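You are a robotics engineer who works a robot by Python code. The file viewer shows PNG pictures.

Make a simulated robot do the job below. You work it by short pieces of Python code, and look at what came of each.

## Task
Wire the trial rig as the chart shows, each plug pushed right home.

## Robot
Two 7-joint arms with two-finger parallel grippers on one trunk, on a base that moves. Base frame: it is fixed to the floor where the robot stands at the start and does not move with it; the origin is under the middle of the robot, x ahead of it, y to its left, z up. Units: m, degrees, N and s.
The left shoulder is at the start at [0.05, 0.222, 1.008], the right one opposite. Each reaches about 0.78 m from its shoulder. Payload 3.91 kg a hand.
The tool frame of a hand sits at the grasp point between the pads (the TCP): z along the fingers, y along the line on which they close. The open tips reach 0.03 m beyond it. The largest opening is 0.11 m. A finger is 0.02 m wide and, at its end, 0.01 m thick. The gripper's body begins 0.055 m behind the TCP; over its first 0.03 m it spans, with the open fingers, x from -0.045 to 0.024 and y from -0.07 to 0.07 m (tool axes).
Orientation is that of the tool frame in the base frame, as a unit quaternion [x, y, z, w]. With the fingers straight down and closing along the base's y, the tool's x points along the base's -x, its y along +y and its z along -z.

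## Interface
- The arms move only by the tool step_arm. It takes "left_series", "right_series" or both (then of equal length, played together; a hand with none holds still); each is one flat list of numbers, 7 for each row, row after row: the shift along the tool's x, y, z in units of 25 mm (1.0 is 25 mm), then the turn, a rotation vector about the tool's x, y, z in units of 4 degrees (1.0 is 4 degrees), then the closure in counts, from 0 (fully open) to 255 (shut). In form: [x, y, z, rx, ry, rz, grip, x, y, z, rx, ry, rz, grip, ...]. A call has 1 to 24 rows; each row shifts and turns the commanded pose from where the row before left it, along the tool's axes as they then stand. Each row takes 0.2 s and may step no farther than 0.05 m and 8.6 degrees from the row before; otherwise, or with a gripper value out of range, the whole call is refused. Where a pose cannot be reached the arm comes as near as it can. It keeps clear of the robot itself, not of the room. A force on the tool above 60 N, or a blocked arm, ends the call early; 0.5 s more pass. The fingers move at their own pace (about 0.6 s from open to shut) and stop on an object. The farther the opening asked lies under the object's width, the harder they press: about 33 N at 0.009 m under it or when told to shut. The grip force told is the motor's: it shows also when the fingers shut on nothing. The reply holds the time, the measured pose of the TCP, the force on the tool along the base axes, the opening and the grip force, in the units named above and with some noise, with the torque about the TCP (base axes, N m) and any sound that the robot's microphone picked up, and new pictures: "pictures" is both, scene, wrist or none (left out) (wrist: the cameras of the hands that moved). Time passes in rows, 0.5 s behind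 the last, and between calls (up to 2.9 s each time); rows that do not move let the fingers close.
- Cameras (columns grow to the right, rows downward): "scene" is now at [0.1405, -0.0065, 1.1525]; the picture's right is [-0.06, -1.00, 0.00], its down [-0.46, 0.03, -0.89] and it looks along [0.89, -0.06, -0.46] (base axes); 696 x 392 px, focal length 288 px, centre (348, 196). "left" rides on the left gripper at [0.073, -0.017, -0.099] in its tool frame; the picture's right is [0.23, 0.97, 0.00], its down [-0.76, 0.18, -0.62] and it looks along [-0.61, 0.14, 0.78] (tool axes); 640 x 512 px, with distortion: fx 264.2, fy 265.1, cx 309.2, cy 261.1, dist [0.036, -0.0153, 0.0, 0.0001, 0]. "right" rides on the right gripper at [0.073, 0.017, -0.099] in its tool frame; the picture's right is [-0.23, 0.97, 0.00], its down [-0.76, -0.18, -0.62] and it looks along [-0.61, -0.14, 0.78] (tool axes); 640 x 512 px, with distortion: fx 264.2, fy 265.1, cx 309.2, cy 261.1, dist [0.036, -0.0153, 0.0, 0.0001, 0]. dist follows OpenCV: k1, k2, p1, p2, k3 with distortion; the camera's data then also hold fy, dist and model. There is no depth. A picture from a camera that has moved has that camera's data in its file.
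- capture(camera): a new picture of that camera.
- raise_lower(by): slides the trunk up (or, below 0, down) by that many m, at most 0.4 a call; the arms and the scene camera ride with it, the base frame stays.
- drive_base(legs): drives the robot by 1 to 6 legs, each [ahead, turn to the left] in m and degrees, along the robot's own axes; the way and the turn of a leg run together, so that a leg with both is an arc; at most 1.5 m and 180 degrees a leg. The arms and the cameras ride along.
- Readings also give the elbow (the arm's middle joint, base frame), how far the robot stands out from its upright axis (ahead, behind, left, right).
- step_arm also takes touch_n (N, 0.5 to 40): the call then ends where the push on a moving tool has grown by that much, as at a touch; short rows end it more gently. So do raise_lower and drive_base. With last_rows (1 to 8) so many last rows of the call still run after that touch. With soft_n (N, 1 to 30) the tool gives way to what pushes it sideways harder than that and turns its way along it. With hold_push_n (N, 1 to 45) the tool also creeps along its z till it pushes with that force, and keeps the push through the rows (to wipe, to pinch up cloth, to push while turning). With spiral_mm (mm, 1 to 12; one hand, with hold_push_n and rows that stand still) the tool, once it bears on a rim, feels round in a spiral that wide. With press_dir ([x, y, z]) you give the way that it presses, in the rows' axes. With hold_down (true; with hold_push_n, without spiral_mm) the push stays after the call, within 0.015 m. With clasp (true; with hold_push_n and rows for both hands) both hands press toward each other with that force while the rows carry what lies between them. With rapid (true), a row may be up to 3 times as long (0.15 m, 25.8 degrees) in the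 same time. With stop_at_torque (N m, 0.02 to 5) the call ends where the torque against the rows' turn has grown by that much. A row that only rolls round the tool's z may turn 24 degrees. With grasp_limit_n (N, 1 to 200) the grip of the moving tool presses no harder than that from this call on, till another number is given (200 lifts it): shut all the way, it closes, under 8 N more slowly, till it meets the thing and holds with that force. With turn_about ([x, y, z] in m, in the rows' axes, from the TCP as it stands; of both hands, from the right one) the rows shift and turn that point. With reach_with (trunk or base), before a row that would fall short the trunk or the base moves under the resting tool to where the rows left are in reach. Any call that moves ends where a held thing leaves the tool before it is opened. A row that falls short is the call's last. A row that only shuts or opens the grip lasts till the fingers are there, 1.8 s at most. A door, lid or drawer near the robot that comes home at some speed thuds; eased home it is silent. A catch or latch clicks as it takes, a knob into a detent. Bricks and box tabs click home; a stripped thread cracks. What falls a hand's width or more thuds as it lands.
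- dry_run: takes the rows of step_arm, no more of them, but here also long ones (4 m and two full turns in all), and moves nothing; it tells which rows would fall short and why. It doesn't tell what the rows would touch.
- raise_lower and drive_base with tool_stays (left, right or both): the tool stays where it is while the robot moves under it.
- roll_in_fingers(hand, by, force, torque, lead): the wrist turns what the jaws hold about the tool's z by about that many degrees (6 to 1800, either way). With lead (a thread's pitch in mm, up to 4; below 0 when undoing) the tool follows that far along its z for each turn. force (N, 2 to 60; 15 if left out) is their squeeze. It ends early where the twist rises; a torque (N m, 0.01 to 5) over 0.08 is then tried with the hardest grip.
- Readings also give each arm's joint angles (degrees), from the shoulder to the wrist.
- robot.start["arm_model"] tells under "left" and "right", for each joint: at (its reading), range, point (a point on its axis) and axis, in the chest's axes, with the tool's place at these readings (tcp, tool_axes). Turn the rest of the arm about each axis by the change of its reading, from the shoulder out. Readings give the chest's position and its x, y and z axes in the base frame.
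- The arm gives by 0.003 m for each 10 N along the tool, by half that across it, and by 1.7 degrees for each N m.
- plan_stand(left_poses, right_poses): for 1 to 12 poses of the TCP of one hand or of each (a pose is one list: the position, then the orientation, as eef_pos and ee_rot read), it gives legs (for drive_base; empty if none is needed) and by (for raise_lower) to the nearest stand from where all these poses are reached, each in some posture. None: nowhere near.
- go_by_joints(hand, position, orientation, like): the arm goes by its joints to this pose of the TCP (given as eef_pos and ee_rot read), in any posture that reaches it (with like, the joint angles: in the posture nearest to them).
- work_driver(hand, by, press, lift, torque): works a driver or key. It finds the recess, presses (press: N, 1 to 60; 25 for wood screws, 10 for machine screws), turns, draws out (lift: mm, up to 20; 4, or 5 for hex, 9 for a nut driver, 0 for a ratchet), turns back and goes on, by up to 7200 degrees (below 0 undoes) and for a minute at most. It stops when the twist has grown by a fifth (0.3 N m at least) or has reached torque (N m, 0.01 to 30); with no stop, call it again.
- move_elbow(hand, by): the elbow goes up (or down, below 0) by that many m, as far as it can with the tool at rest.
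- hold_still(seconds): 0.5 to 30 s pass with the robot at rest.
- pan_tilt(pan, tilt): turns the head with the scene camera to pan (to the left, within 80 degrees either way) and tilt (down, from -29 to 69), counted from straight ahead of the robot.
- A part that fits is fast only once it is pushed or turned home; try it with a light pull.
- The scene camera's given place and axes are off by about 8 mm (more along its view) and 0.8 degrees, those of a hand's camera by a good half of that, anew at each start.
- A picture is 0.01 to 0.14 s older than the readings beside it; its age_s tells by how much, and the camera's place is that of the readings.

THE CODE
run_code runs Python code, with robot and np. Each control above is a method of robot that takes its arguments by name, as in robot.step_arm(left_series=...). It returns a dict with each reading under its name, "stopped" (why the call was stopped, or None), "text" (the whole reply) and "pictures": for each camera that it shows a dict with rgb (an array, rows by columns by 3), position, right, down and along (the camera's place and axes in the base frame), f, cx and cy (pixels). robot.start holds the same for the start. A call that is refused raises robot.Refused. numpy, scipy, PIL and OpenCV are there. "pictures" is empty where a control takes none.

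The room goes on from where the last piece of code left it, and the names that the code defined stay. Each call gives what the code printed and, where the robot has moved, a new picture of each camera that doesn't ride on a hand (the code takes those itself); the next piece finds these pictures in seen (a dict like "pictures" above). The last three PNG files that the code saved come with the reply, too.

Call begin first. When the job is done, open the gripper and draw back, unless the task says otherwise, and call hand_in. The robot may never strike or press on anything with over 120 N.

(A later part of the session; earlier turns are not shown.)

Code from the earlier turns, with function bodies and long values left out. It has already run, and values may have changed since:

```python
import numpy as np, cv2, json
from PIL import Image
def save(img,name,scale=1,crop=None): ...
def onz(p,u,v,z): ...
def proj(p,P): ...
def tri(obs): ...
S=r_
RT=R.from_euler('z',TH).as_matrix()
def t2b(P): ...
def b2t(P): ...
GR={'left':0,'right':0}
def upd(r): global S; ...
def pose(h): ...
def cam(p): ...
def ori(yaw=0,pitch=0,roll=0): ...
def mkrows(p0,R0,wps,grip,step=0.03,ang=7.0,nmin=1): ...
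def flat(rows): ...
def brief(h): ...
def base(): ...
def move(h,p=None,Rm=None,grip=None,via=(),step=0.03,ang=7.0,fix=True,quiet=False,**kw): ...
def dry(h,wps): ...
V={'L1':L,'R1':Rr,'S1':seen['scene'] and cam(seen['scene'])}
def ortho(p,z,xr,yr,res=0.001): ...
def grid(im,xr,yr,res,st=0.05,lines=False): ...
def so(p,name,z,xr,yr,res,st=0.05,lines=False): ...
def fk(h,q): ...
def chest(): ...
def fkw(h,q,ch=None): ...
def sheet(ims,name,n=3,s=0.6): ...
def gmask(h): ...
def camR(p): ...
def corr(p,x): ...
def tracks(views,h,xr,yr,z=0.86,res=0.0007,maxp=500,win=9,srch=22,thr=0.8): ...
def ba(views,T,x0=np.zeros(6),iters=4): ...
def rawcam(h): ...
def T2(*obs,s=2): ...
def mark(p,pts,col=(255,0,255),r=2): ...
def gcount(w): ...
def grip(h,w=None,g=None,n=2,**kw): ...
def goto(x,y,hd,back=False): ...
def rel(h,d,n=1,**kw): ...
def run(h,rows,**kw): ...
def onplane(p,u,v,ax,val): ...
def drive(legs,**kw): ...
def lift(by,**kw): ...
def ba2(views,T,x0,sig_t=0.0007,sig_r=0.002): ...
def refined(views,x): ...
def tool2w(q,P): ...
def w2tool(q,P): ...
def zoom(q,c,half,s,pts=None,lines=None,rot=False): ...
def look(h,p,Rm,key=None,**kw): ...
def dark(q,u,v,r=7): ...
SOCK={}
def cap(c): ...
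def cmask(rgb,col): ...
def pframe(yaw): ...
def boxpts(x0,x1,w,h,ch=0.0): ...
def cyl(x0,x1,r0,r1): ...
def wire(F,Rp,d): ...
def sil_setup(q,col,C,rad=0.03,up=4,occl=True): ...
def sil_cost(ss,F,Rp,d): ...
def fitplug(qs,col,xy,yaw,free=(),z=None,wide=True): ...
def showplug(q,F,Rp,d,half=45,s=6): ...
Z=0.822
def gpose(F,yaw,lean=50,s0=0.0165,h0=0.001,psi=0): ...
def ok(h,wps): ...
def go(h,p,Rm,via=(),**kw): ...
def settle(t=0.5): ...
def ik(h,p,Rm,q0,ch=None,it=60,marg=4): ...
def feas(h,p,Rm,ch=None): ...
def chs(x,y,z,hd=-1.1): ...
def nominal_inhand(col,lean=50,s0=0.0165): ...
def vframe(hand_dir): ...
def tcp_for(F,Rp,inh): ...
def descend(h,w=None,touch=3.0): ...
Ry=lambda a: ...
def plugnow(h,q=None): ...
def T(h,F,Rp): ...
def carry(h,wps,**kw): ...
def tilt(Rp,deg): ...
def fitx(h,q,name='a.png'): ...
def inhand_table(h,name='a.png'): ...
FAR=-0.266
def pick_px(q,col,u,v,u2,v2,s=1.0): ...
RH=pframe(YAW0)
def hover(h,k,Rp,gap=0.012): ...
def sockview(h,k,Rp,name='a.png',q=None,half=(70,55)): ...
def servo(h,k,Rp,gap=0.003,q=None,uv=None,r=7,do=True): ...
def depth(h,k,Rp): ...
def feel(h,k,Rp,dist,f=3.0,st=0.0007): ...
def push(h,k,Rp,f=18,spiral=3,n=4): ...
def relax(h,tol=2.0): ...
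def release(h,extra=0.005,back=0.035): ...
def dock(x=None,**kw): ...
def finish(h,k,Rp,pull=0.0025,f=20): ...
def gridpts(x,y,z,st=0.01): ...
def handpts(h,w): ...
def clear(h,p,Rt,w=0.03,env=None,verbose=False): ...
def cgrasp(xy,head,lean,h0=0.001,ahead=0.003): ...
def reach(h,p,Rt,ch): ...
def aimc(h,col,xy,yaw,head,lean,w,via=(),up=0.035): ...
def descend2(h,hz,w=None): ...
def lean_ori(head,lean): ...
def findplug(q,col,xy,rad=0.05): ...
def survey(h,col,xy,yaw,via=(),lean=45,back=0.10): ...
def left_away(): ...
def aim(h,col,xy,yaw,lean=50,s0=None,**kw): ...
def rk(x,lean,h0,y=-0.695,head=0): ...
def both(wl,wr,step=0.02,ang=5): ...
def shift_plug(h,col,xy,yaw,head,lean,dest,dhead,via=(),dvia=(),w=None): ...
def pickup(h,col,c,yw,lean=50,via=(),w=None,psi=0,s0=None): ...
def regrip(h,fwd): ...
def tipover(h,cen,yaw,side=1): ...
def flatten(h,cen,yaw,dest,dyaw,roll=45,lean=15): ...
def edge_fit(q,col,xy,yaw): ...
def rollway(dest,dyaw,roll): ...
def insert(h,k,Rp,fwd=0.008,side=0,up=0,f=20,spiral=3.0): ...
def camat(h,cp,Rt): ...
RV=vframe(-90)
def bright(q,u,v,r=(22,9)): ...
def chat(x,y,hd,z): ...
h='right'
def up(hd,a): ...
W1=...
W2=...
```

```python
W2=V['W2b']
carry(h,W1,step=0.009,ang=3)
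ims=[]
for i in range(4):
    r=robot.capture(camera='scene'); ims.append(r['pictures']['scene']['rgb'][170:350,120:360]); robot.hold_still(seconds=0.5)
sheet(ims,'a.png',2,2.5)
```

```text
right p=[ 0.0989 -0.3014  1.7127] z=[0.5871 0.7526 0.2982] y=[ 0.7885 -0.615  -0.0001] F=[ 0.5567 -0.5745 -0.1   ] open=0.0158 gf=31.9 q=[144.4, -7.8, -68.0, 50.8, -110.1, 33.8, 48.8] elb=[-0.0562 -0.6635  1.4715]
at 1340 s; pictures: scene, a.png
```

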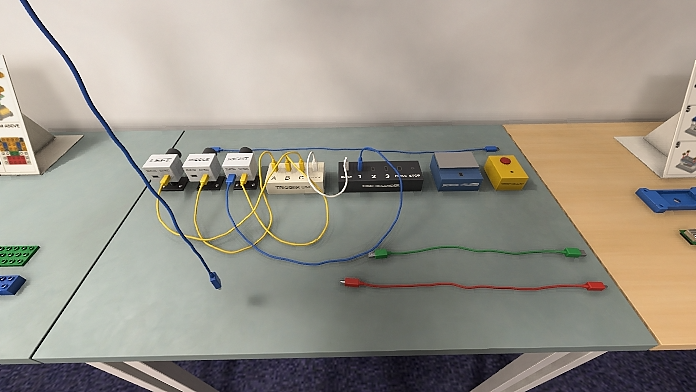

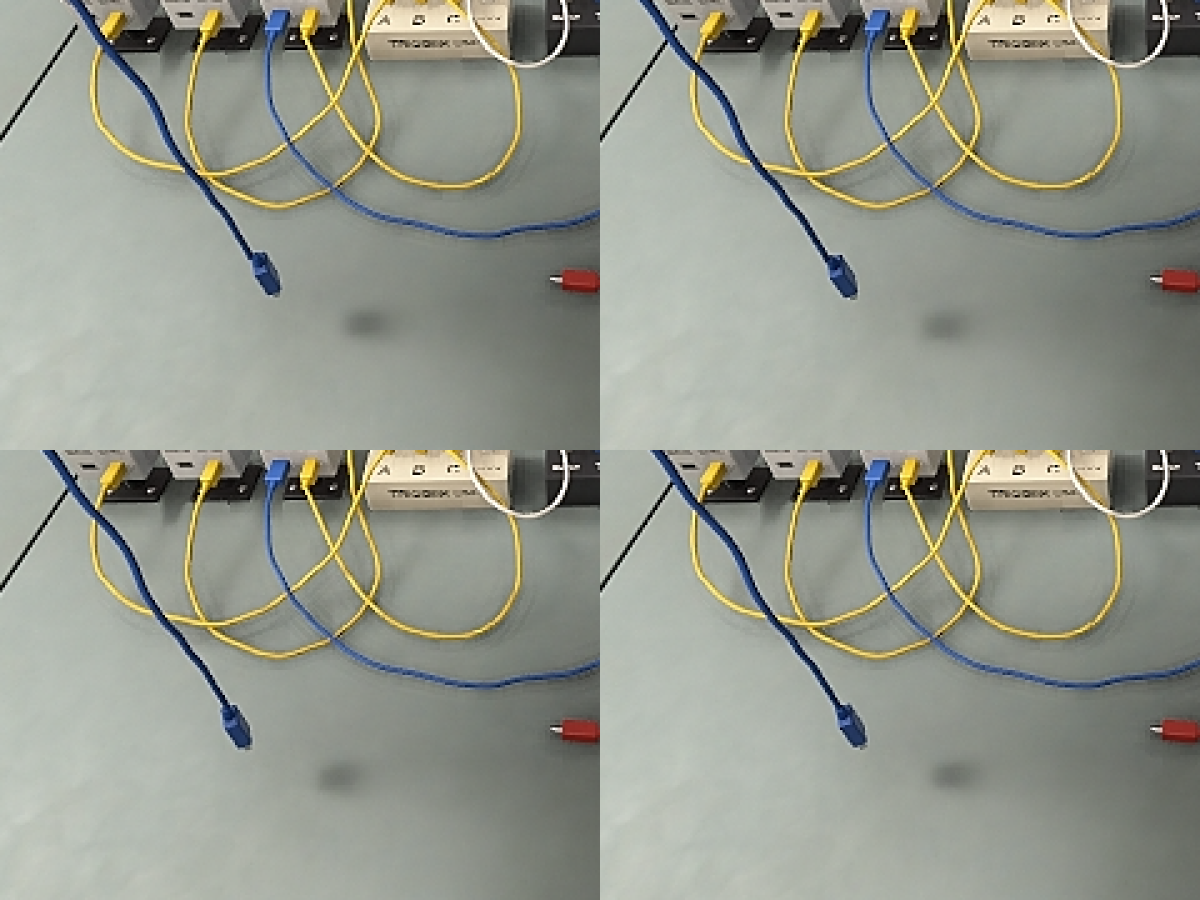

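```python
carry(h,[(np.array([0.115,-0.28,1.69]),up(52,88)),(np.array([0.118,-0.32,1.672]),up(52,88))]+W2[1:3],step=0.009,ang=3)
settle(); r=robot.capture(camera='scene'); a=r['pictures']['scene']['rgb'][200:360,160:420]
carry(h,W2[3:],step=0.012,ang=4)
settle(); r=robot.capture(camera='scene'); qs=cam(r['pictures']['scene']); b=qs['rgb'][200:360,160:420]
sheet([a,b],'a.png',2,2.6)
```

```text
right p=[ 0.1695 -0.5811  1.531 ] z=[0.7468 0.6323 0.206 ] y=[ 0.6458 -0.7635  0.002 ] F=[-0.2066  0.3568 -1.1   ] open=0.0158 gf=32.0 q=[125.2, 50.2, -75.9, 112.4, -121.3, 34.3, 60.4] elb=[-0.0602 -0.939   1.3525]
right p=[ 0.2304 -0.8223  1.2928] z=[ 0.8168 -0.4788 -0.3219] y=[-0.5041 -0.8636  0.0053] F=[ 0.9876 -0.157  -0.1   ] open=0.0157 gf=32.0 q=[116.1, 60.5, -93.6, 122.1, -140.5, 94.6, 81.5] elb=[-0.0779 -0.9729  1.3016]
at 1357 s; pictures: scene, a.png
```

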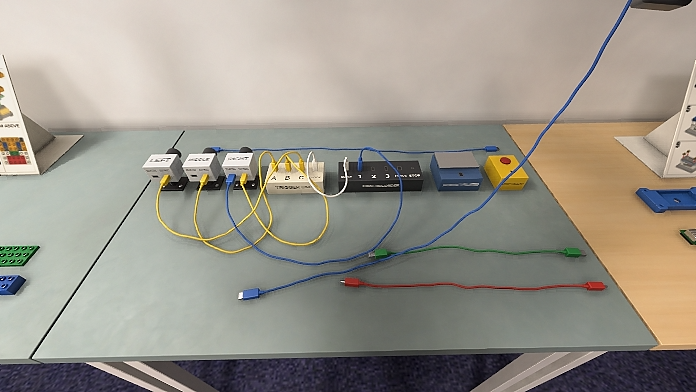

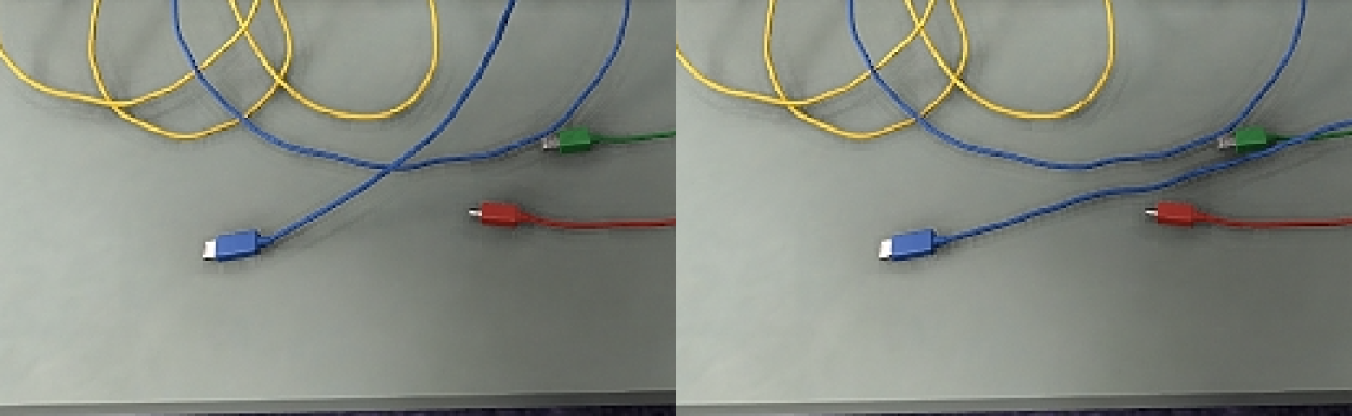

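```python
P=onz(qs,250,294,Z+0.005); print(P)
lift(1.11-base()[2],tool_stays='right'); print(brief('left')); print(brief('right'))
for psi in (0,-15,-25,-35):
    p,Rt=gpose(np.r_[P[:2],Z]+pframe(103)[:,0]*0.0145,103,50,0.018,psi=psi)
    print(psi,dry('left',[(np.array([0.17,-0.2,1.05]),lean_ori(110,15)),(p-Rt[:,2]*0.06+[0,0,0.05],Rt),(p,Rt)])[:200])
```

```text
[ 0.1247 -0.3187  0.827 ]
chest z 1.1108 [-0.2675 -0.4915] []
left p=[ 0.2039 -0.0602  1.1595] z=[-0.0008 -0.0018 -1.    ] y=[-0.0026  1.     -0.0018] F=[ 0.5545 -0.7159 -0.6   ] open=0.1098 gf=0.0 q=[128.8, 55.5, -105.0, 62.3, -78.8, 115.3, -172.0] elb=[-0.0521 -0.0432  1.2206]
right p=[ 0.2296 -0.8222  1.2931] z=[ 0.8209 -0.4757 -0.316 ] y=[-0.5011 -0.8654  0.0012] F=[-0.6485 -0.7677 -0.3   ] open=0.0157 gf=31.9 q=[127.9, 53.3, -87.8, 107.2, -129.6, 97.0, 68.0] elb=[-0.0685 -0.9494  1.233 ]
0 left hand would fall short: row 1, 2, 3 (row 1: joint 6, 7 at its end (1 is at the shoulder); short by 0.173 m and 70.0 degrees; another posture of the arm reaches the last pose; with reach_with the r
-15 left hand would fall short: row 1, 2, 3 (row 1: joint 6, 7 at its end (1 is at the shoulder); short by 0.173 m and 70.0 degrees; another posture of the arm reaches the last pose; with reach_with the r
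-25 left hand would fall short: row 1, 2, 3 (row 1: joint 6, 7 at its end (1 is at the shoulder); short by 0.173 m and 70.0 degrees; another posture of the arm reaches the last pose; with reach_with the r
-35 left hand would fall short: row 1, 2, 3 (row 1: joint 6, 7 at its end (1 is at the shoulder); short by 0.173 m and 70.0 degrees; another posture of the arm reaches the last pose; with reach_with the r
at 1359 s; pictures: scene
```

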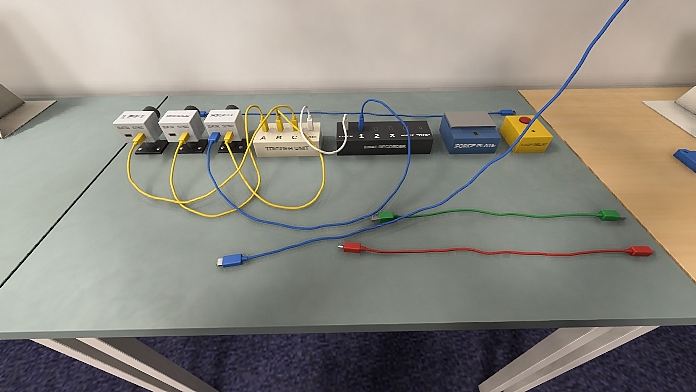

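```python
LV=[(np.array([0.2,-0.06,1.14]),lean_ori(-90,0)),(np.array([0.2,-0.08,1.10]),lean_ori(0,10)),(np.array([0.17,-0.2,1.03]),lean_ori(60,25))]
for psi in (0,-15,-25,-35):
    p,Rt=gpose(np.r_[P[:2],Z]+pframe(103)[:,0]*0.0145,103,50,0.018,psi=psi)
    print(psi,dry('left',LV+[(p-Rt[:,2]*0.06+[0,0,0.05],Rt),(p,Rt)])[:200])
```

```text
0 left hand would fall short: row 6 (row 6: joint 3, 7 at its end (1 is at the shoulder); short by 0.013 m and 0.0 degrees; another posture of the arm reaches the last pose; with reach_with the robot lo
-15 every row is in reach
-25 every row is in reach
-35 every row is in reach
at 1359 s; pictures: scene
```

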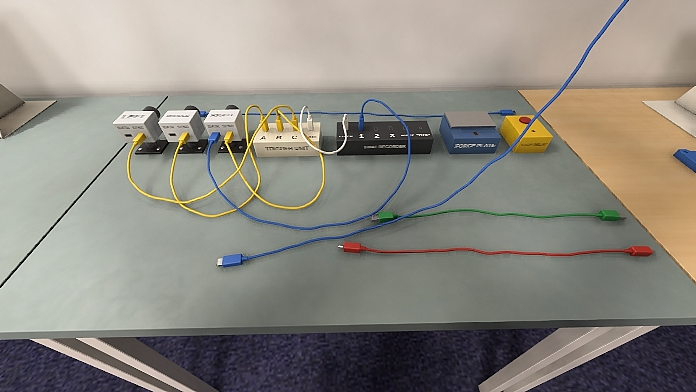

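```python
c,yw=survey('left','blue',P[:2],85,via=LV)
```

```text
survey [ 0.1215 -0.3205] 98.9
at 1369 s; pictures: scene, b.png
```

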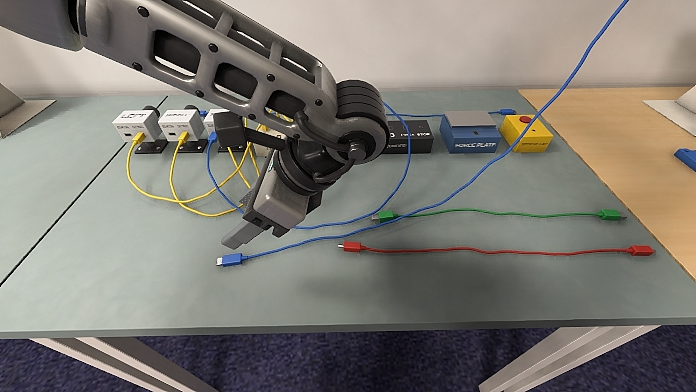

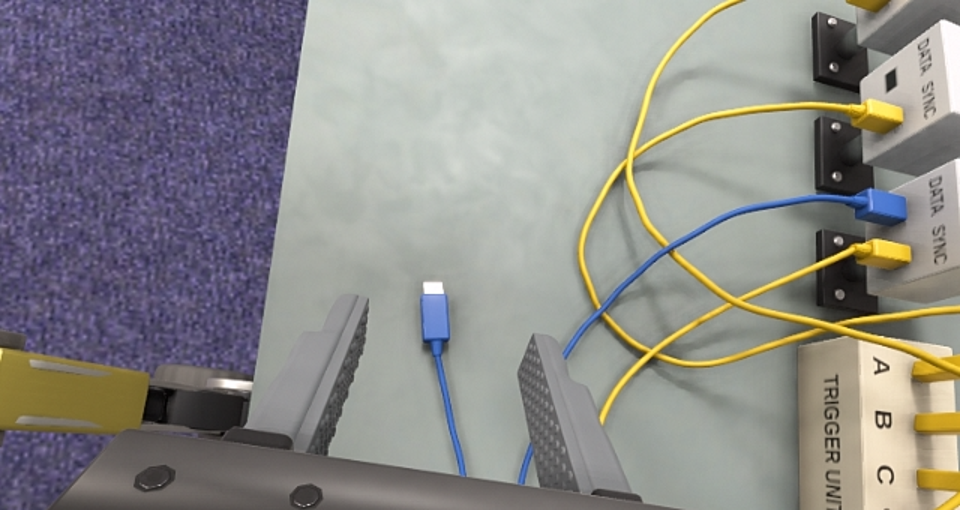

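```python
q=pickup('left','blue',c,yw,psi=-12,s0=0.0175)
```

```text
plug [ 0.1193 -0.3074  0.827 ] 98.6
left p=[ 0.1204 -0.3678  0.8725] z=[ 0.0407  0.7641 -0.6438] y=[ 0.9985 -0.0555 -0.0029] F=[ 0.3546  0.0651 -0.1   ] open=0.0343 gf=0.0 q=[113.7, -7.0, -140.2, 97.7, -70.8, 87.9, 172.2] elb=[ 0.0672 -0.3342  1.2149]
  !! stopped in row 12 (left hand): the force on the tool changed by as much as was asked; the commanded pose now lies on the row's line, as far along as the tool got []
table at [ 0.0991  0.0437 -1.8227] [-0.0022 -0.1414 -0.1   ]
now [ 1.713  -0.7596 -1.2227] [-0.2054 -0.018   0.05  ]
in hand F [ 6.9393  0.1874 40.5291] axis [ 0.6404 -0.      0.768 ] open 0.0158 gf 32.9
left p=[ 0.1227 -0.3416  0.8477] z=[ 0.0379  0.7655 -0.6423] y=[ 0.9983 -0.0574 -0.0095] F=[0.0851 0.918  1.9   ] open=0.0158 gf=32.9 q=[113.2, -8.1, -147.1, 98.9, -71.0, 81.0, 171.8] elb=[ 0.0663 -0.3379  1.2112]
front face ahead of finger corner 6.51086651852097
at 1381 s; pictures: scene, a.png
```

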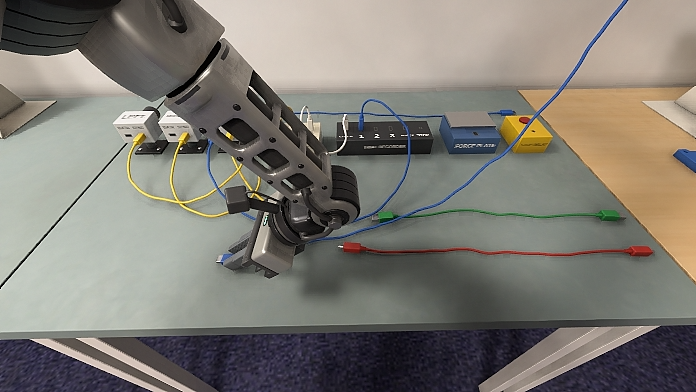

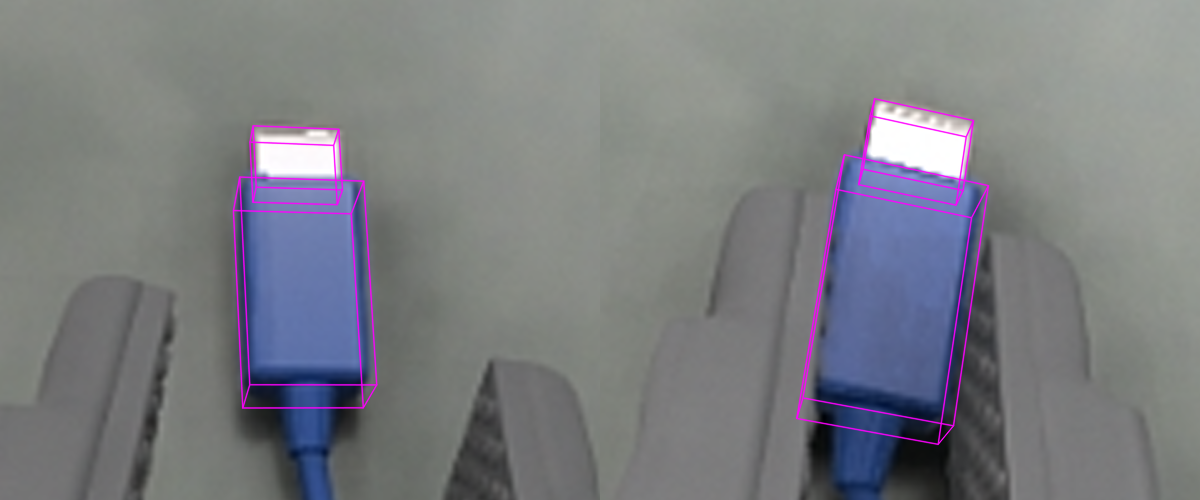

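```python
carry('left',[(np.array([0.12,-0.295,0.865]),pframe(87))],step=0.012)
both([(np.array([0.13,-0.17,0.875]),pframe(92))],[(np.array([0.27,-0.86,1.13]),up(-55,35))],step=0.015,ang=4)
both([(np.array([0.14,-0.08,0.875]),pframe(95))],[(np.array([0.275,-0.86,0.97]),up(-72,15))],step=0.015,ang=4)
both([(np.array([0.14,-0.06,0.865]),pframe(97))],[(np.array([0.275,-0.865,0.85]),up(-80,0))],step=0.015,ang=4)
settle(); q=cap('right'); save(q,'a.png',2,(0,0,640,360))
```

```text
left p=[ 0.1177 -0.3293  0.8853] z=[ 0.0319  0.7692 -0.6382] y=[ 0.9987 -0.0506 -0.011 ] F=[-0.4131  0.7137  0.    ] open=0.0158 gf=33.1 q=[117.7, -2.0, -142.6, 104.3, -72.2, 86.0, 171.7] elb=[ 0.0614 -0.3051  1.2389]
left p=[ 0.1306 -0.2072  0.8953] z=[-0.0286  0.7644 -0.6441] y=[ 0.9996  0.0276 -0.0117] F=[ 0.0651 -0.3546  0.1   ] open=0.0158 gf=33.5 q=[113.1, 29.1, -138.3, 111.1, -93.6, 98.2, 166.6] elb=[ 0.0466 -0.1466  1.2027]
right p=[ 0.2519 -0.8338  1.1443] z=[ 0.4673 -0.6656 -0.5819] y=[-0.8184 -0.5746  0.    ] F=[-0.5745 -0.5567 -0.8   ] open=0.0157 gf=31.3 q=[119.4, 45.2, -101.4, 99.7, -122.7, 107.5, 94.8] elb=[-0.0253 -0.9185  1.2186]
left p=[ 0.1432 -0.1154  0.8946] z=[-0.0848  0.7611 -0.6431] y=[ 0.995  0.099 -0.014] F=[0.4287 0.2761 0.1   ] open=0.0158 gf=33.1 q=[110.3, 46.9, -135.7, 107.6, -107.0, 102.5, 154.5] elb=[ 0.0026 -0.0721  1.1699]
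right p=[ 0.2673 -0.8368  0.99  ] z=[ 0.1812 -0.5335 -0.8262] y=[-0.9499 -0.3125 -0.0065] F=[-0.0785 -0.4938 -0.1   ] open=0.0157 gf=32.3 q=[101.7, 42.7, -100.5, 86.7, -113.2, 100.9, 111.0] elb=[ 0.0054 -0.9153  1.1538]
left p=[ 0.1448 -0.0939  0.886 ] z=[-0.0894  0.7661 -0.6365] y=[ 0.9935  0.1134 -0.0031] F=[ 0.7722 -0.3657 -0.5   ] open=0.0158 gf=32.3 q=[107.7, 50.1, -134.2, 105.7, -110.9, 102.6, 152.6] elb=[-0.0064 -0.0609  1.1603]
right p=[ 0.2689 -0.8478  0.8791] z=[ 0.0621 -0.3334 -0.9407] y=[-0.9844 -0.1758 -0.0027] F=[ 1.1223 -0.5834  0.1   ] open=0.0157 gf=31.7 q=[89.4, 43.8, -99.4, 76.9, -106.5, 87.9, 113.3] elb=[ 0.0043 -0.9182  1.106 ]
at 1390 s; pictures: scene, a.png
```

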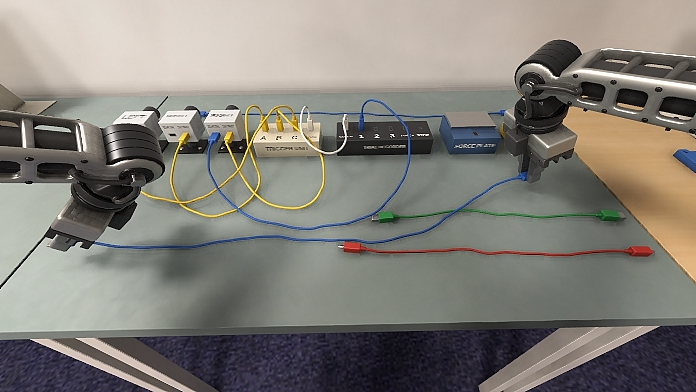

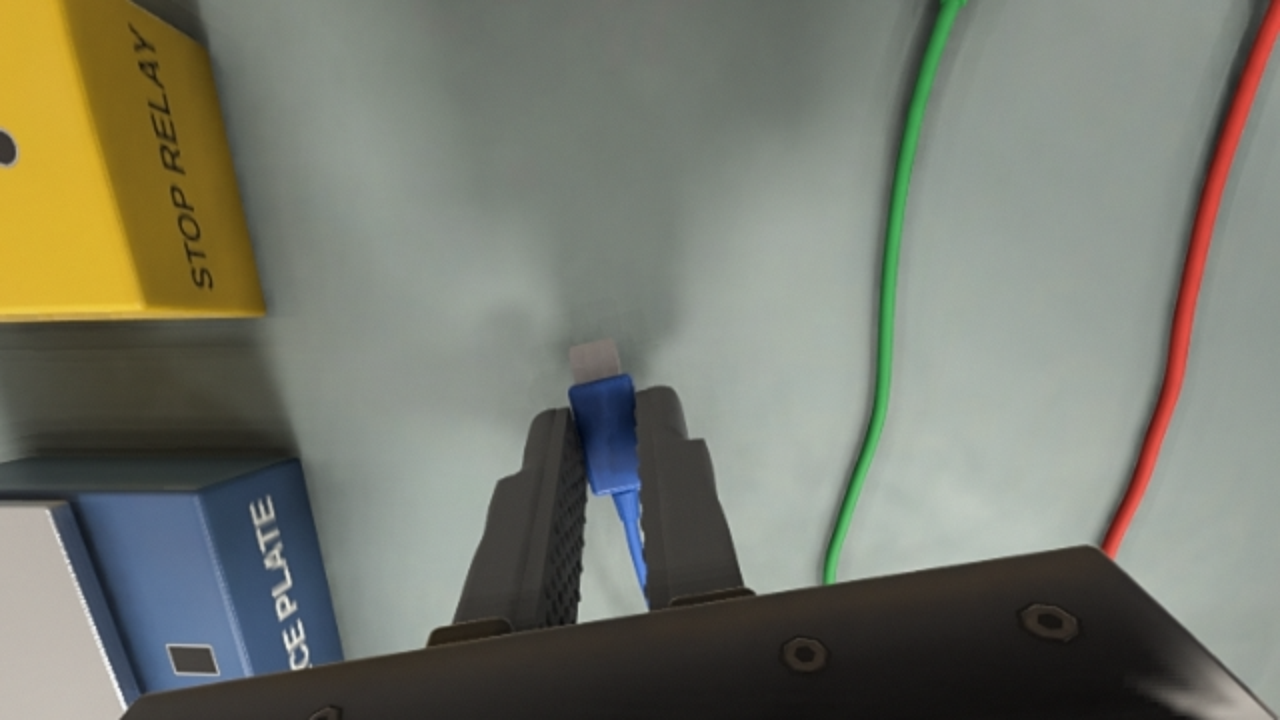

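```python
h='right'
carry(h,[(np.array([0.275,-0.87,Z+0.0062]),up(-78,0))],step=0.005,fix=True)
grip(h,0.026,n=3); p_,R_=pose(h); go(h,p_+[0,0,0.03],R_,fix=False,quiet=True,step=0.01)
c,yw=survey(h,'blue',np.array([0.272,-0.856]),-78)
```

```text
right p=[ 0.2703 -0.8517  0.8572] z=[ 0.0691 -0.323  -0.9439] y=[-0.9783 -0.207  -0.0008] F=[ 0.4264  0.1347 -0.6   ] open=0.0157 gf=32.0 q=[86.9, 43.8, -99.8, 75.6, -107.6, 84.4, 111.3] elb=[ 0.0049 -0.9191  1.0942]
survey [ 0.2724 -0.8616] -73.4
at 1395 s; pictures: scene, b.png
```

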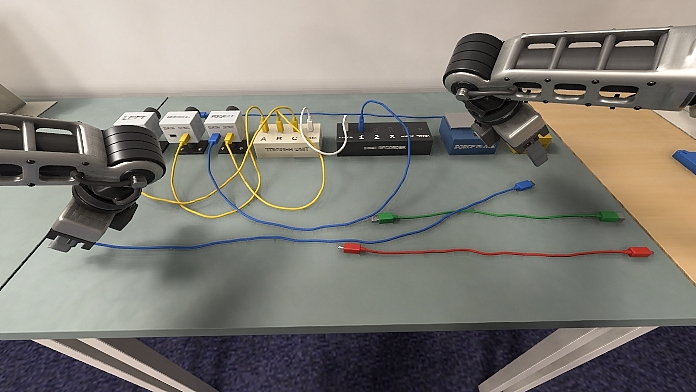

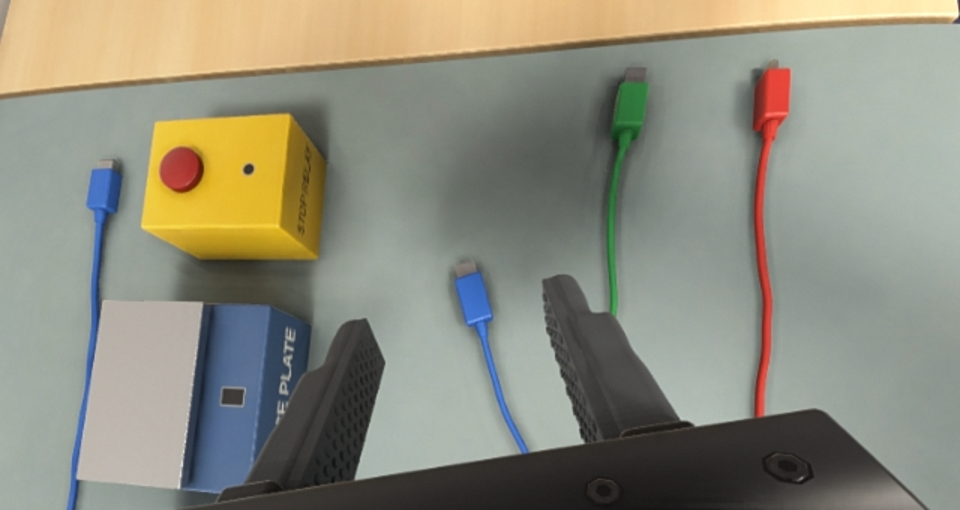

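```python
q=pickup('right','blue',c,yw,s0=0.018)
```

```text
plug [ 0.276  -0.8746  0.827 ] -73.0
right p=[ 0.2598 -0.8188  0.872 ] z=[ 0.2161 -0.7382 -0.639 ] y=[-0.9588 -0.2841  0.0039] F=[0.3568 0.2066 0.3   ] open=0.0308 gf=0.0 q=[92.1, 33.0, -115.0, 86.8, -126.3, 98.4, 130.3] elb=[ 0.0364 -0.87    1.1076]
  !! stopped in row 10 (right hand): the force on the tool changed by as much as was asked; the commanded pose now lies on the row's line, as far along as the tool got []
table at [ 0.216   0.3953 -0.6227] [-0.4264 -0.1347  1.    ]
now [ 1.9084  0.0858 -0.5227] [ 0.2106 -0.1023  0.01  ]
in hand F [ 5.677  -0.7135 38.5493] axis [ 0.6386 -0.      0.7696] open 0.0156 gf 32.7
right p=[ 0.2679 -0.8419  0.8481] z=[ 0.2234 -0.7366 -0.6383] y=[-0.9561 -0.293   0.0035] F=[0.7092 0.1303 1.    ] open=0.0156 gf=32.7 q=[89.4, 34.2, -116.0, 83.3, -129.0, 93.7, 128.8] elb=[ 0.0337 -0.8772  1.0964]
front face ahead of finger corner 4.20357888093084
at 1405 s; pictures: scene, a.png
```

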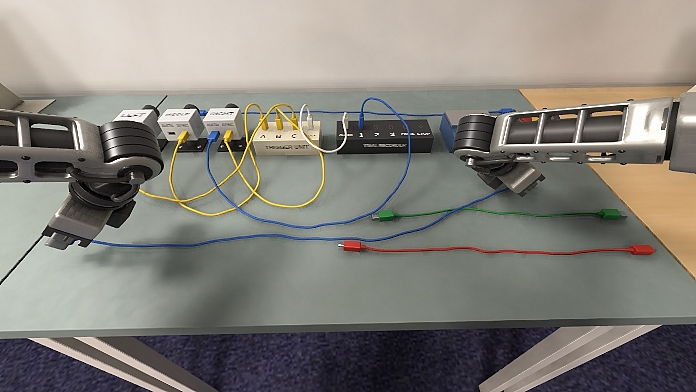

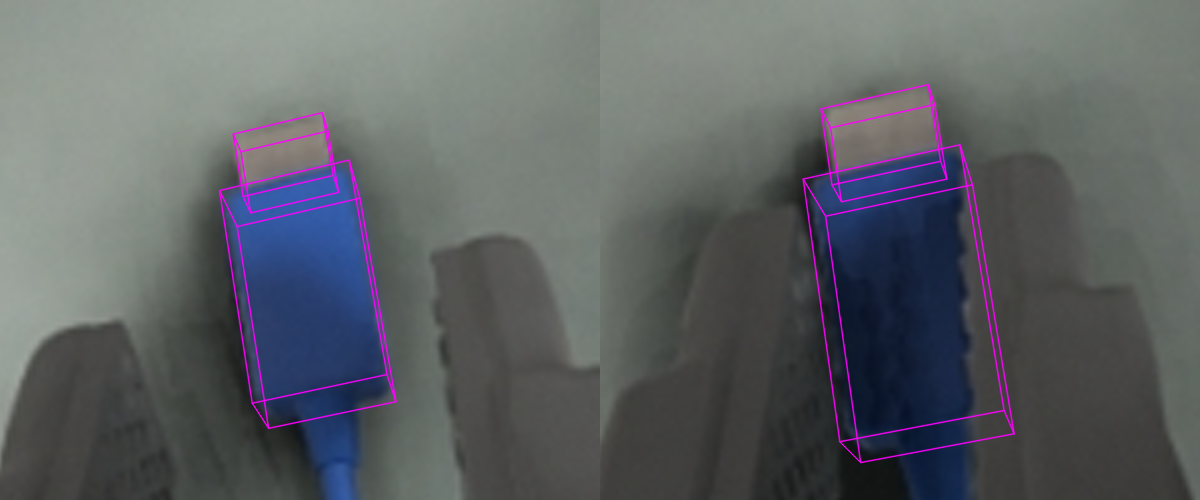

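```python
carry('right',[(np.array([0.277,-0.86,0.88]),pframe(-70))],step=0.012,quiet=True)
both([(np.array([0.21,-0.05,0.90]),pframe(65))],[(np.array([0.28,-0.80,0.94]),pframe(-55))],step=0.015)
both([(np.array([0.29,-0.035,0.905]),pframe(25))],[(np.array([0.30,-0.74,0.95]),pframe(-35))],step=0.015)
both([(np.array([0.355,-0.038,0.89]),RH)],[(np.array([0.31,-0.71,0.955]),pframe(-25))],step=0.015)
carry('left',[hover('left','LD',RH,0.010)],step=0.006,fix=True,touch_n=4)
q=sockview('left','LD',RH); e=servo('left','LD',RH,q=q,do=False,r=10)
```

```text
left p=[ 0.195  -0.0834  0.9216] z=[ 0.3205  0.7006 -0.6375] y=[ 0.9061 -0.423  -0.0094] F=[ 0.0763  0.3524 -0.1   ] open=0.0158 gf=32.8 q=[109.0, 62.4, -126.3, 114.0, -133.8, 94.5, 121.7] elb=[-0.0506 -0.0209  1.1528]
right p=[ 0.2585 -0.7715  0.9631] z=[ 0.444  -0.6291 -0.638 ] y=[-0.8169 -0.5767  0.0002] F=[-0.2177 -0.3502 -0.5   ] open=0.0156 gf=33.3 q=[102.3, 36.6, -111.0, 101.8, -127.5, 99.0, 118.4] elb=[ 0.0239 -0.8857  1.1558]
left p=[ 0.2575 -0.048   0.9253] z=[ 0.6921  0.33   -0.6419] y=[ 0.4232 -0.906  -0.0096] F=[0.5678 0.1325 0.9   ] open=0.0158 gf=33.2 q=[108.8, 78.2, -123.2, 107.9, -142.1, 54.2, 78.7] elb=[-0.122   0.0102  1.1212]
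right p=[ 0.2755 -0.7218  0.9665] z=[ 0.6249 -0.4481 -0.6393] y=[-0.578 -0.816  0.007] F=[ 0.2806 -0.1458  0.5   ] open=0.0156 gf=33.2 q=[104.3, 35.3, -111.6, 105.7, -130.9, 88.4, 108.6] elb=[ 0.0238 -0.8825  1.1643]
left p=[ 0.3194 -0.0378  0.9121] z=[ 0.7646 -0.0076 -0.6445] y=[-0.0183 -0.9998 -0.0099] F=[-0.6352  0.0807 -0.5   ] open=0.0158 gf=32.7 q=[104.2, 72.8, -122.8, 85.7, -106.4, 23.5, 27.4] elb=[-0.0963 -0.0001  1.1255]
right p=[ 0.2801 -0.6961  0.9762] z=[ 0.7    -0.324  -0.6364] y=[-0.4204 -0.9073 -0.0004] F=[0.3568 0.2066 0.3   ] open=0.0156 gf=33.3 q=[105.2, 36.2, -110.6, 108.6, -132.8, 82.6, 103.0] elb=[ 0.0227 -0.887   1.1668]
left p=[ 0.3585 -0.0393  0.8952] z=[ 0.769  -0.0085 -0.6392] y=[-0.0194 -0.9998 -0.01  ] F=[ 0.3435 -0.6419 -0.7   ] open=0.0158 gf=32.9 q=[98.6, 64.3, -121.5, 74.0, -96.7, 19.1, 20.6] elb=[-0.056 -0.021  1.121]
hole-map [-0.     -0.6354 -1.9822]  shift(axis,side,up) [ 6.6517 -0.3739 -1.6541]  tilt [-0.1 -0.1 -0.1]
at 1415 s; pictures: scene, a.png
```

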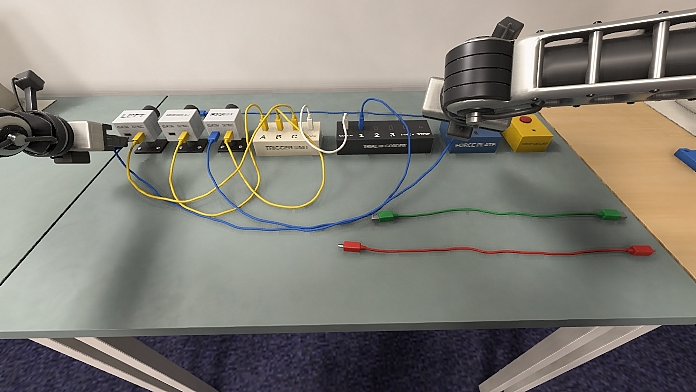

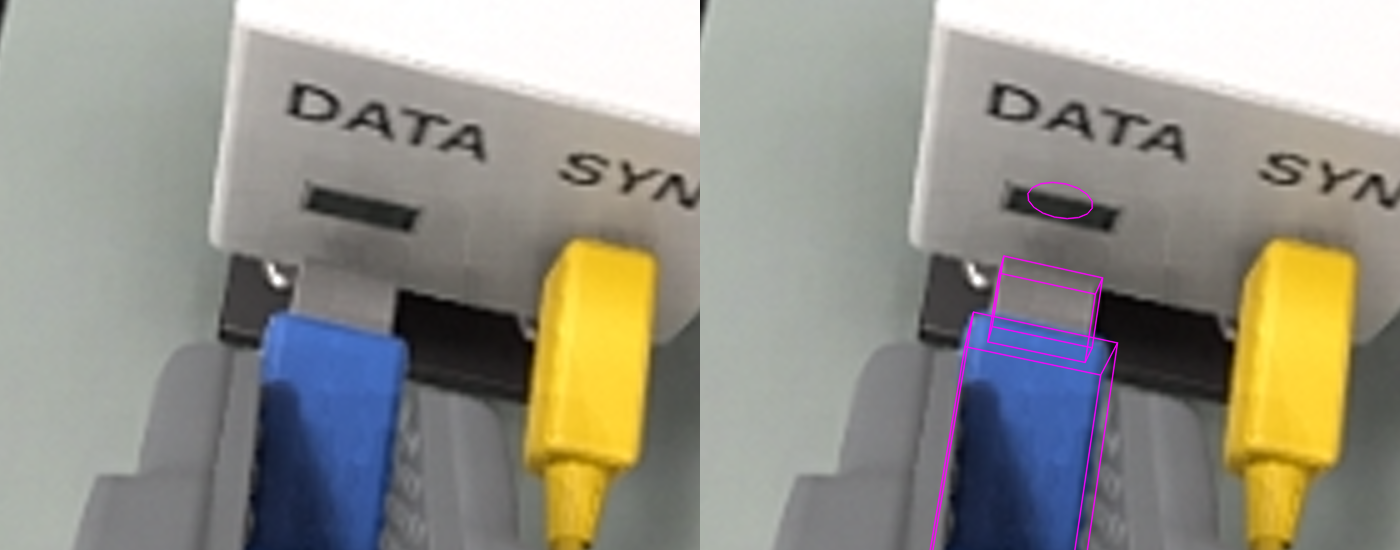

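```python
print(insert('left','LD',RH,fwd=0.006,side=-0.0002,up=-0.0007))
```

```text
tip rel socket [-3.7 -0.2  0.5] force [-0.3  0.1 -0. ] M [-0.01  0.02 -0.03] open 0.0158
  !! stopped in row 4 (left hand): the force on the tool changed by as much as was asked; the commanded pose now lies on the row's line, as far along as the tool got []
tip rel socket [-0.4  0.3  1.1] force [-0.4 -0.1  1.3] M [ 0.01 -0.05  0.01] open 0.0158
on the rim: search
  !! stopped in row 4 (left hand): it sank and bears again, or is held from two sides; the commanded pose is now the measured one ['the left tool went since the first touch: [0.0055, 0.0063, 0.0028]', 'heard: snap']
stopped in row 4 (left hand): it sank and bears again, or is held from two sides; the commanded pose is now the measured one
tip rel socket [ 8.2 -1.8 -0.5] force [-8.8 -0.7  2.8] M [ 0.03 -0.04  0.03] open 0.0157
tip rel socket [ 8.2 -1.7 -0.4] force [-4.2 -0.6  3.6] M [ 0.01 -0.07  0.01] open 0.0157
(True, np.float64(0.008212548284827316))
at 1423 s; pictures: scene, a.png
```

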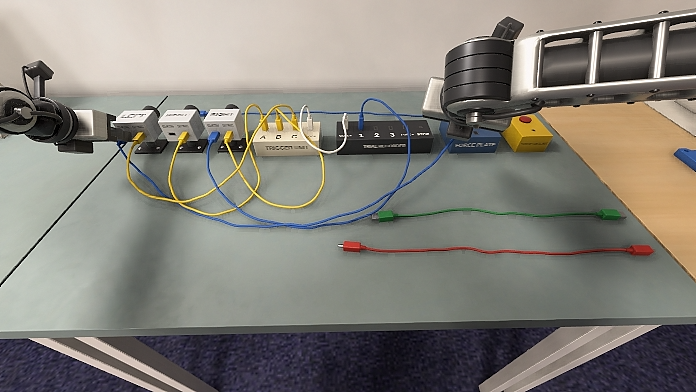

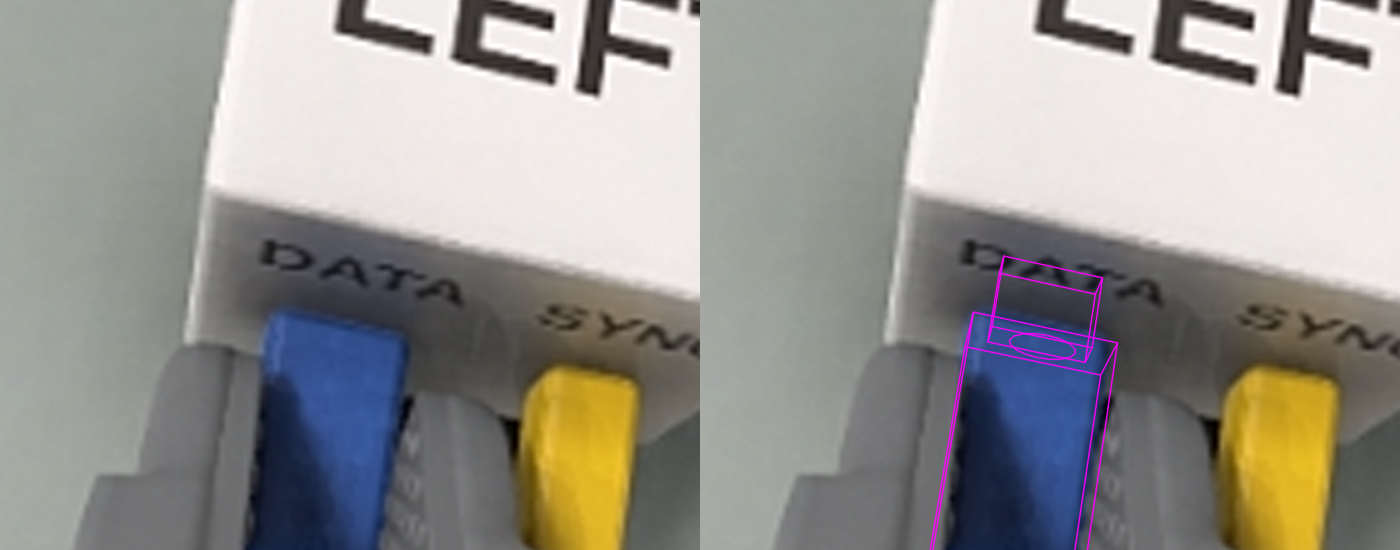

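```python
q=finish('left','LD',RH); a=zoom(q,proj(q,SOCK['LD']),(75,55),4)
h='left'; p_,R_=pose(h); go(h,p_+[-0.01,0,0.07],R_,fix=False,quiet=True,step=0.02); GR[h]=0
p,Rt=camat(h,[0.408,-0.085,1.09],lean_ori(0,28))
go(h,p,Rt,fix=False); settle(); q=cap(h); print(q['position'])
save(np.hstack([a,zoom(q,proj(q,SOCK['LD']+[0,-0.06,0]),(110,55),4)]),'a.png')
```

```text
tip rel socket [ 8.2 -1.7 -0.4] force [-4.2 -0.6  3.6] M [ 0.01 -0.07  0.01] open 0.0157
pull: tip rel socket [ 8.3 -1.7 -0.3] force [ 2.6 -0.1  1.6] M [ 0.03 -0.18  0.05] open 0.0157
tip rel socket [ 6.8 -0.2 -0.5] force [-17.2  -2.6   6.6] M [-0.06  0.19 -0.04] open 0.0157
press: tip rel socket [ 6.8 -0.3 -0.5] force [-18.8  -3.    6.3] M [-0.04  0.19 -0.04] open 0.0157
relaxed [-3.   0.5 -0.1]
open 0.0217 [-0.  -0.   0.3]
left p=[ 0.3892 -0.0991  0.9652] z=[ 0.4623 -0.0043 -0.8867] y=[-0.0027 -1.      0.0034] F=[ 0.8418 -0.4375  1.1   ] open=0.11 gf=0.0 q=[105.2, 45.3, -115.7, 54.5, -76.4, 57.1, 8.5] elb=[ 0.0109 -0.0804  1.1545]
[ 0.4101 -0.0849  1.0928]
at 1438 s; pictures: scene, a.png
```

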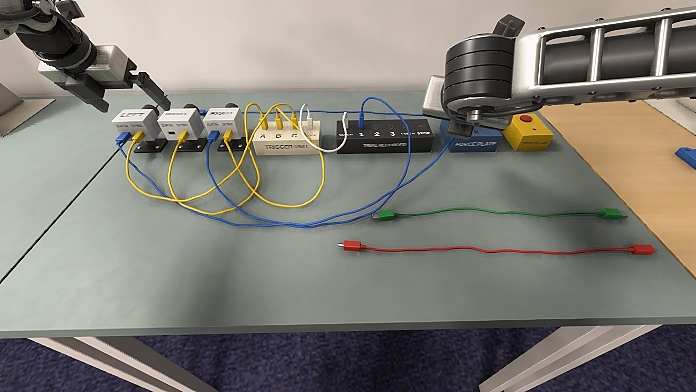

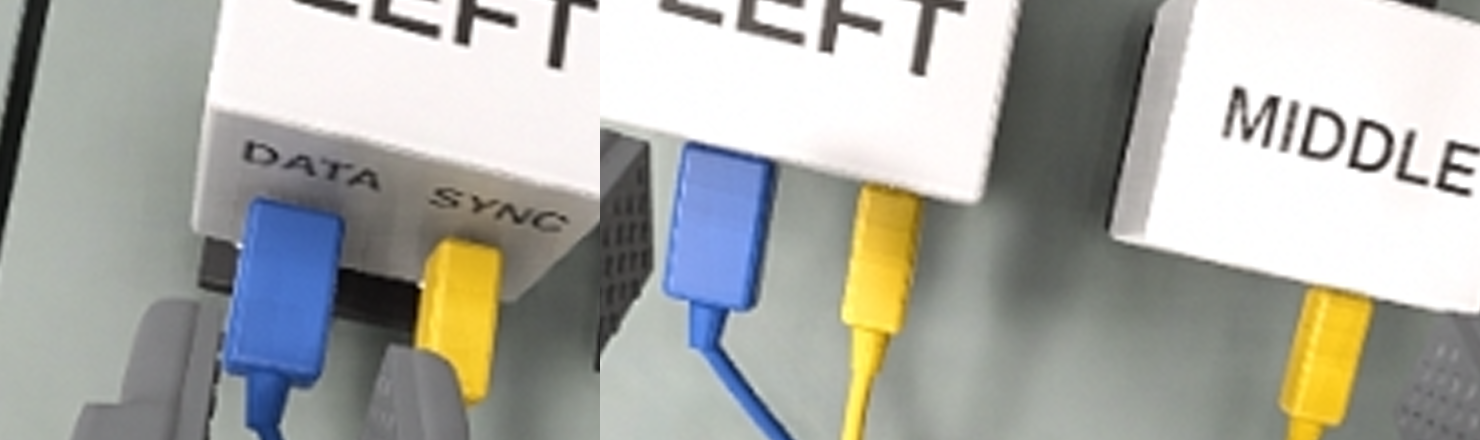

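```python
go('left',[0.2,-0.06,1.10],lean_ori(20,15),fix=False,quiet=True)
dock(tool_stays='right'); print(base())
Fh,_=hover('right','D2',RV,0.045)
wps=[(np.array([0.34,-0.69,0.965]),tilt(pframe(-35),40)),(np.array([0.385,-0.645,0.95]),tilt(pframe(-70),70)),(Fh+[0,-0.02,0],RV)]
carry('right',wps,step=0.015)
settle(); q=cap('right'); save(q,'a.png',2,(0,0,640,360)); print(np.array(S['right_mean force'])@RT)
```

```text
base [-0.1535 -0.4976] -1.3 1.1068 dt 2.8 []
base [-0.1361 -0.4966] -1.5 1.1062 dt 1.0 []
(array([-0.1361, -0.4966]), np.float64(-1.5), 1.1062)
right p=[ 0.4294 -0.6191  0.9476] z=[ 0.0091  0.6349 -0.7725] y=[-0.9998  0.0185  0.0034] F=[ 0.7048 -0.1525 -0.3   ] open=0.0156 gf=32.4 q=[85.8, 32.4, -84.3, 64.5, -59.9, 71.9, 116.6] elb=[ 0.1692 -0.8701  1.0878]
[ 0.0246 -0.6864 -0.18  ]
at 1448 s; pictures: scene, a.png
```

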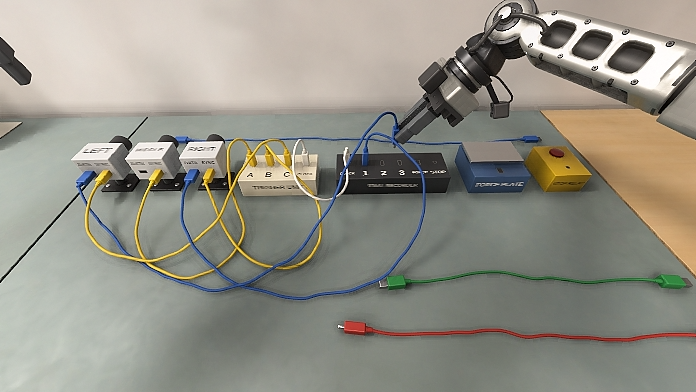

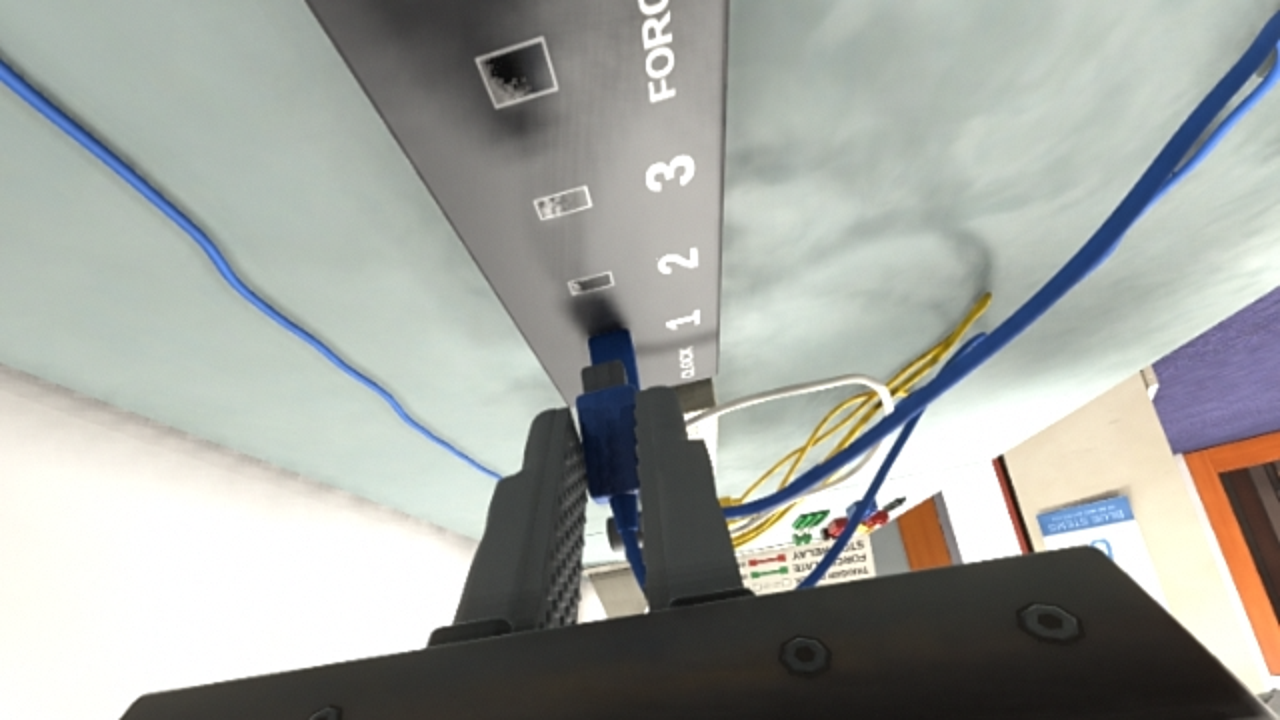

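```python
carry('right',[hover('right','D2',RV,0.03),hover('right','D2',RV,0.009)],step=0.006,fix=True,touch_n=4)
q=sockview('right','D2',RV,half=(55,45)); print(proj(q,SOCK['D2']))
im=np.array(Image.open('a.png')); save(im,'a.png',1.25)
```

```text
right p=[ 0.4307 -0.5983  0.9139] z=[ 0.0066  0.6357 -0.7719] y=[-1.      0.0072 -0.0026] F=[-1.0032 -0.8329  0.1   ] open=0.0156 gf=32.9 q=[82.7, 29.3, -85.2, 63.2, -61.3, 68.2, 115.3] elb=[ 0.1754 -0.8564  1.0716]
[299.4883 167.8898]
at 1452 s; pictures: scene, a.png
```

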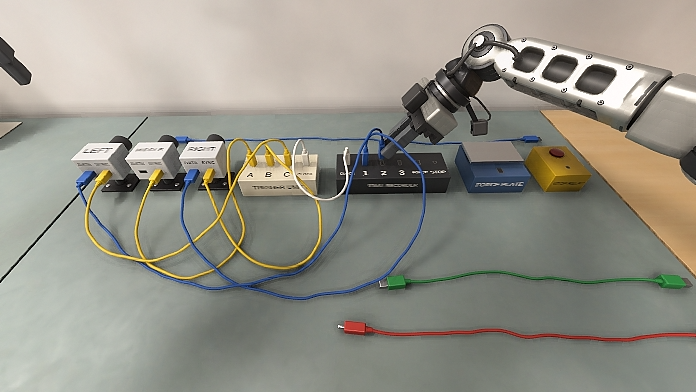

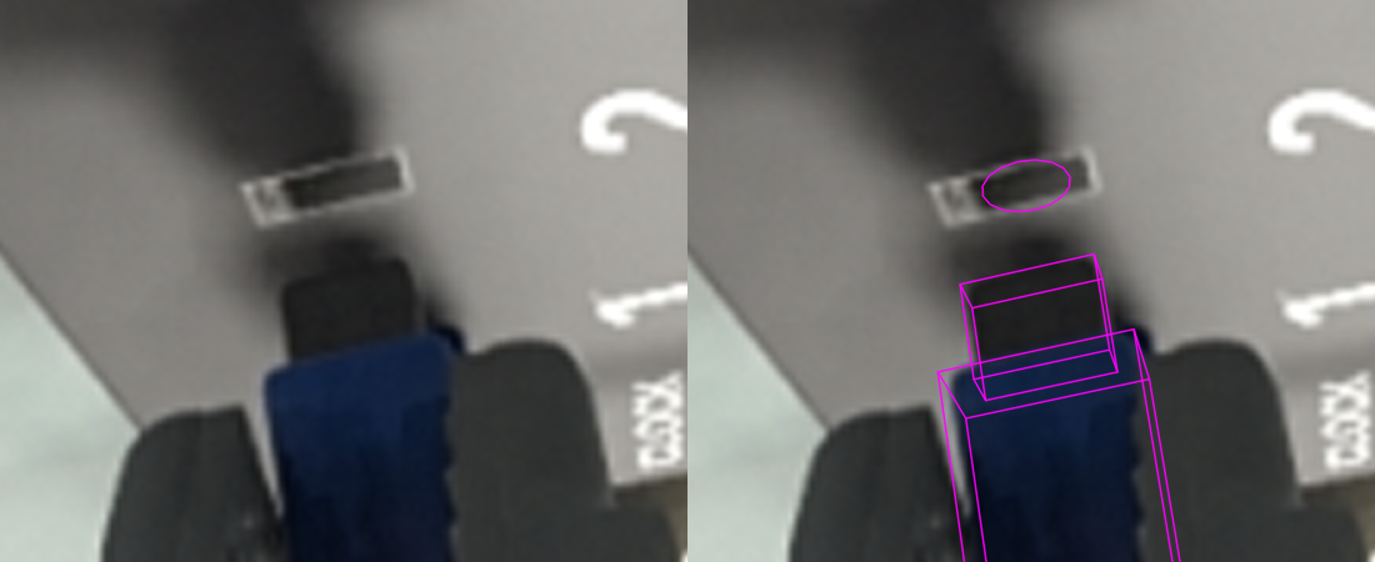

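```python
e=servo('right','D2',RV,q=q,uv=(297.0,168.1),do=True)
q=sockview('right','D2',RV,half=(45,35)); print(proj(q,SOCK['D2']))
im=np.array(Image.open('a.png')); save(im,'a.png',1.5)
```

```text
hole-map [0.     1.3639 0.3345]  shift(axis,side,up) [ 6.4167  0.6437 -0.0998]  tilt [-0.5 -0.2  0.2]
[301.2526 180.3748]
at 1453 s; pictures: scene, a.png
```

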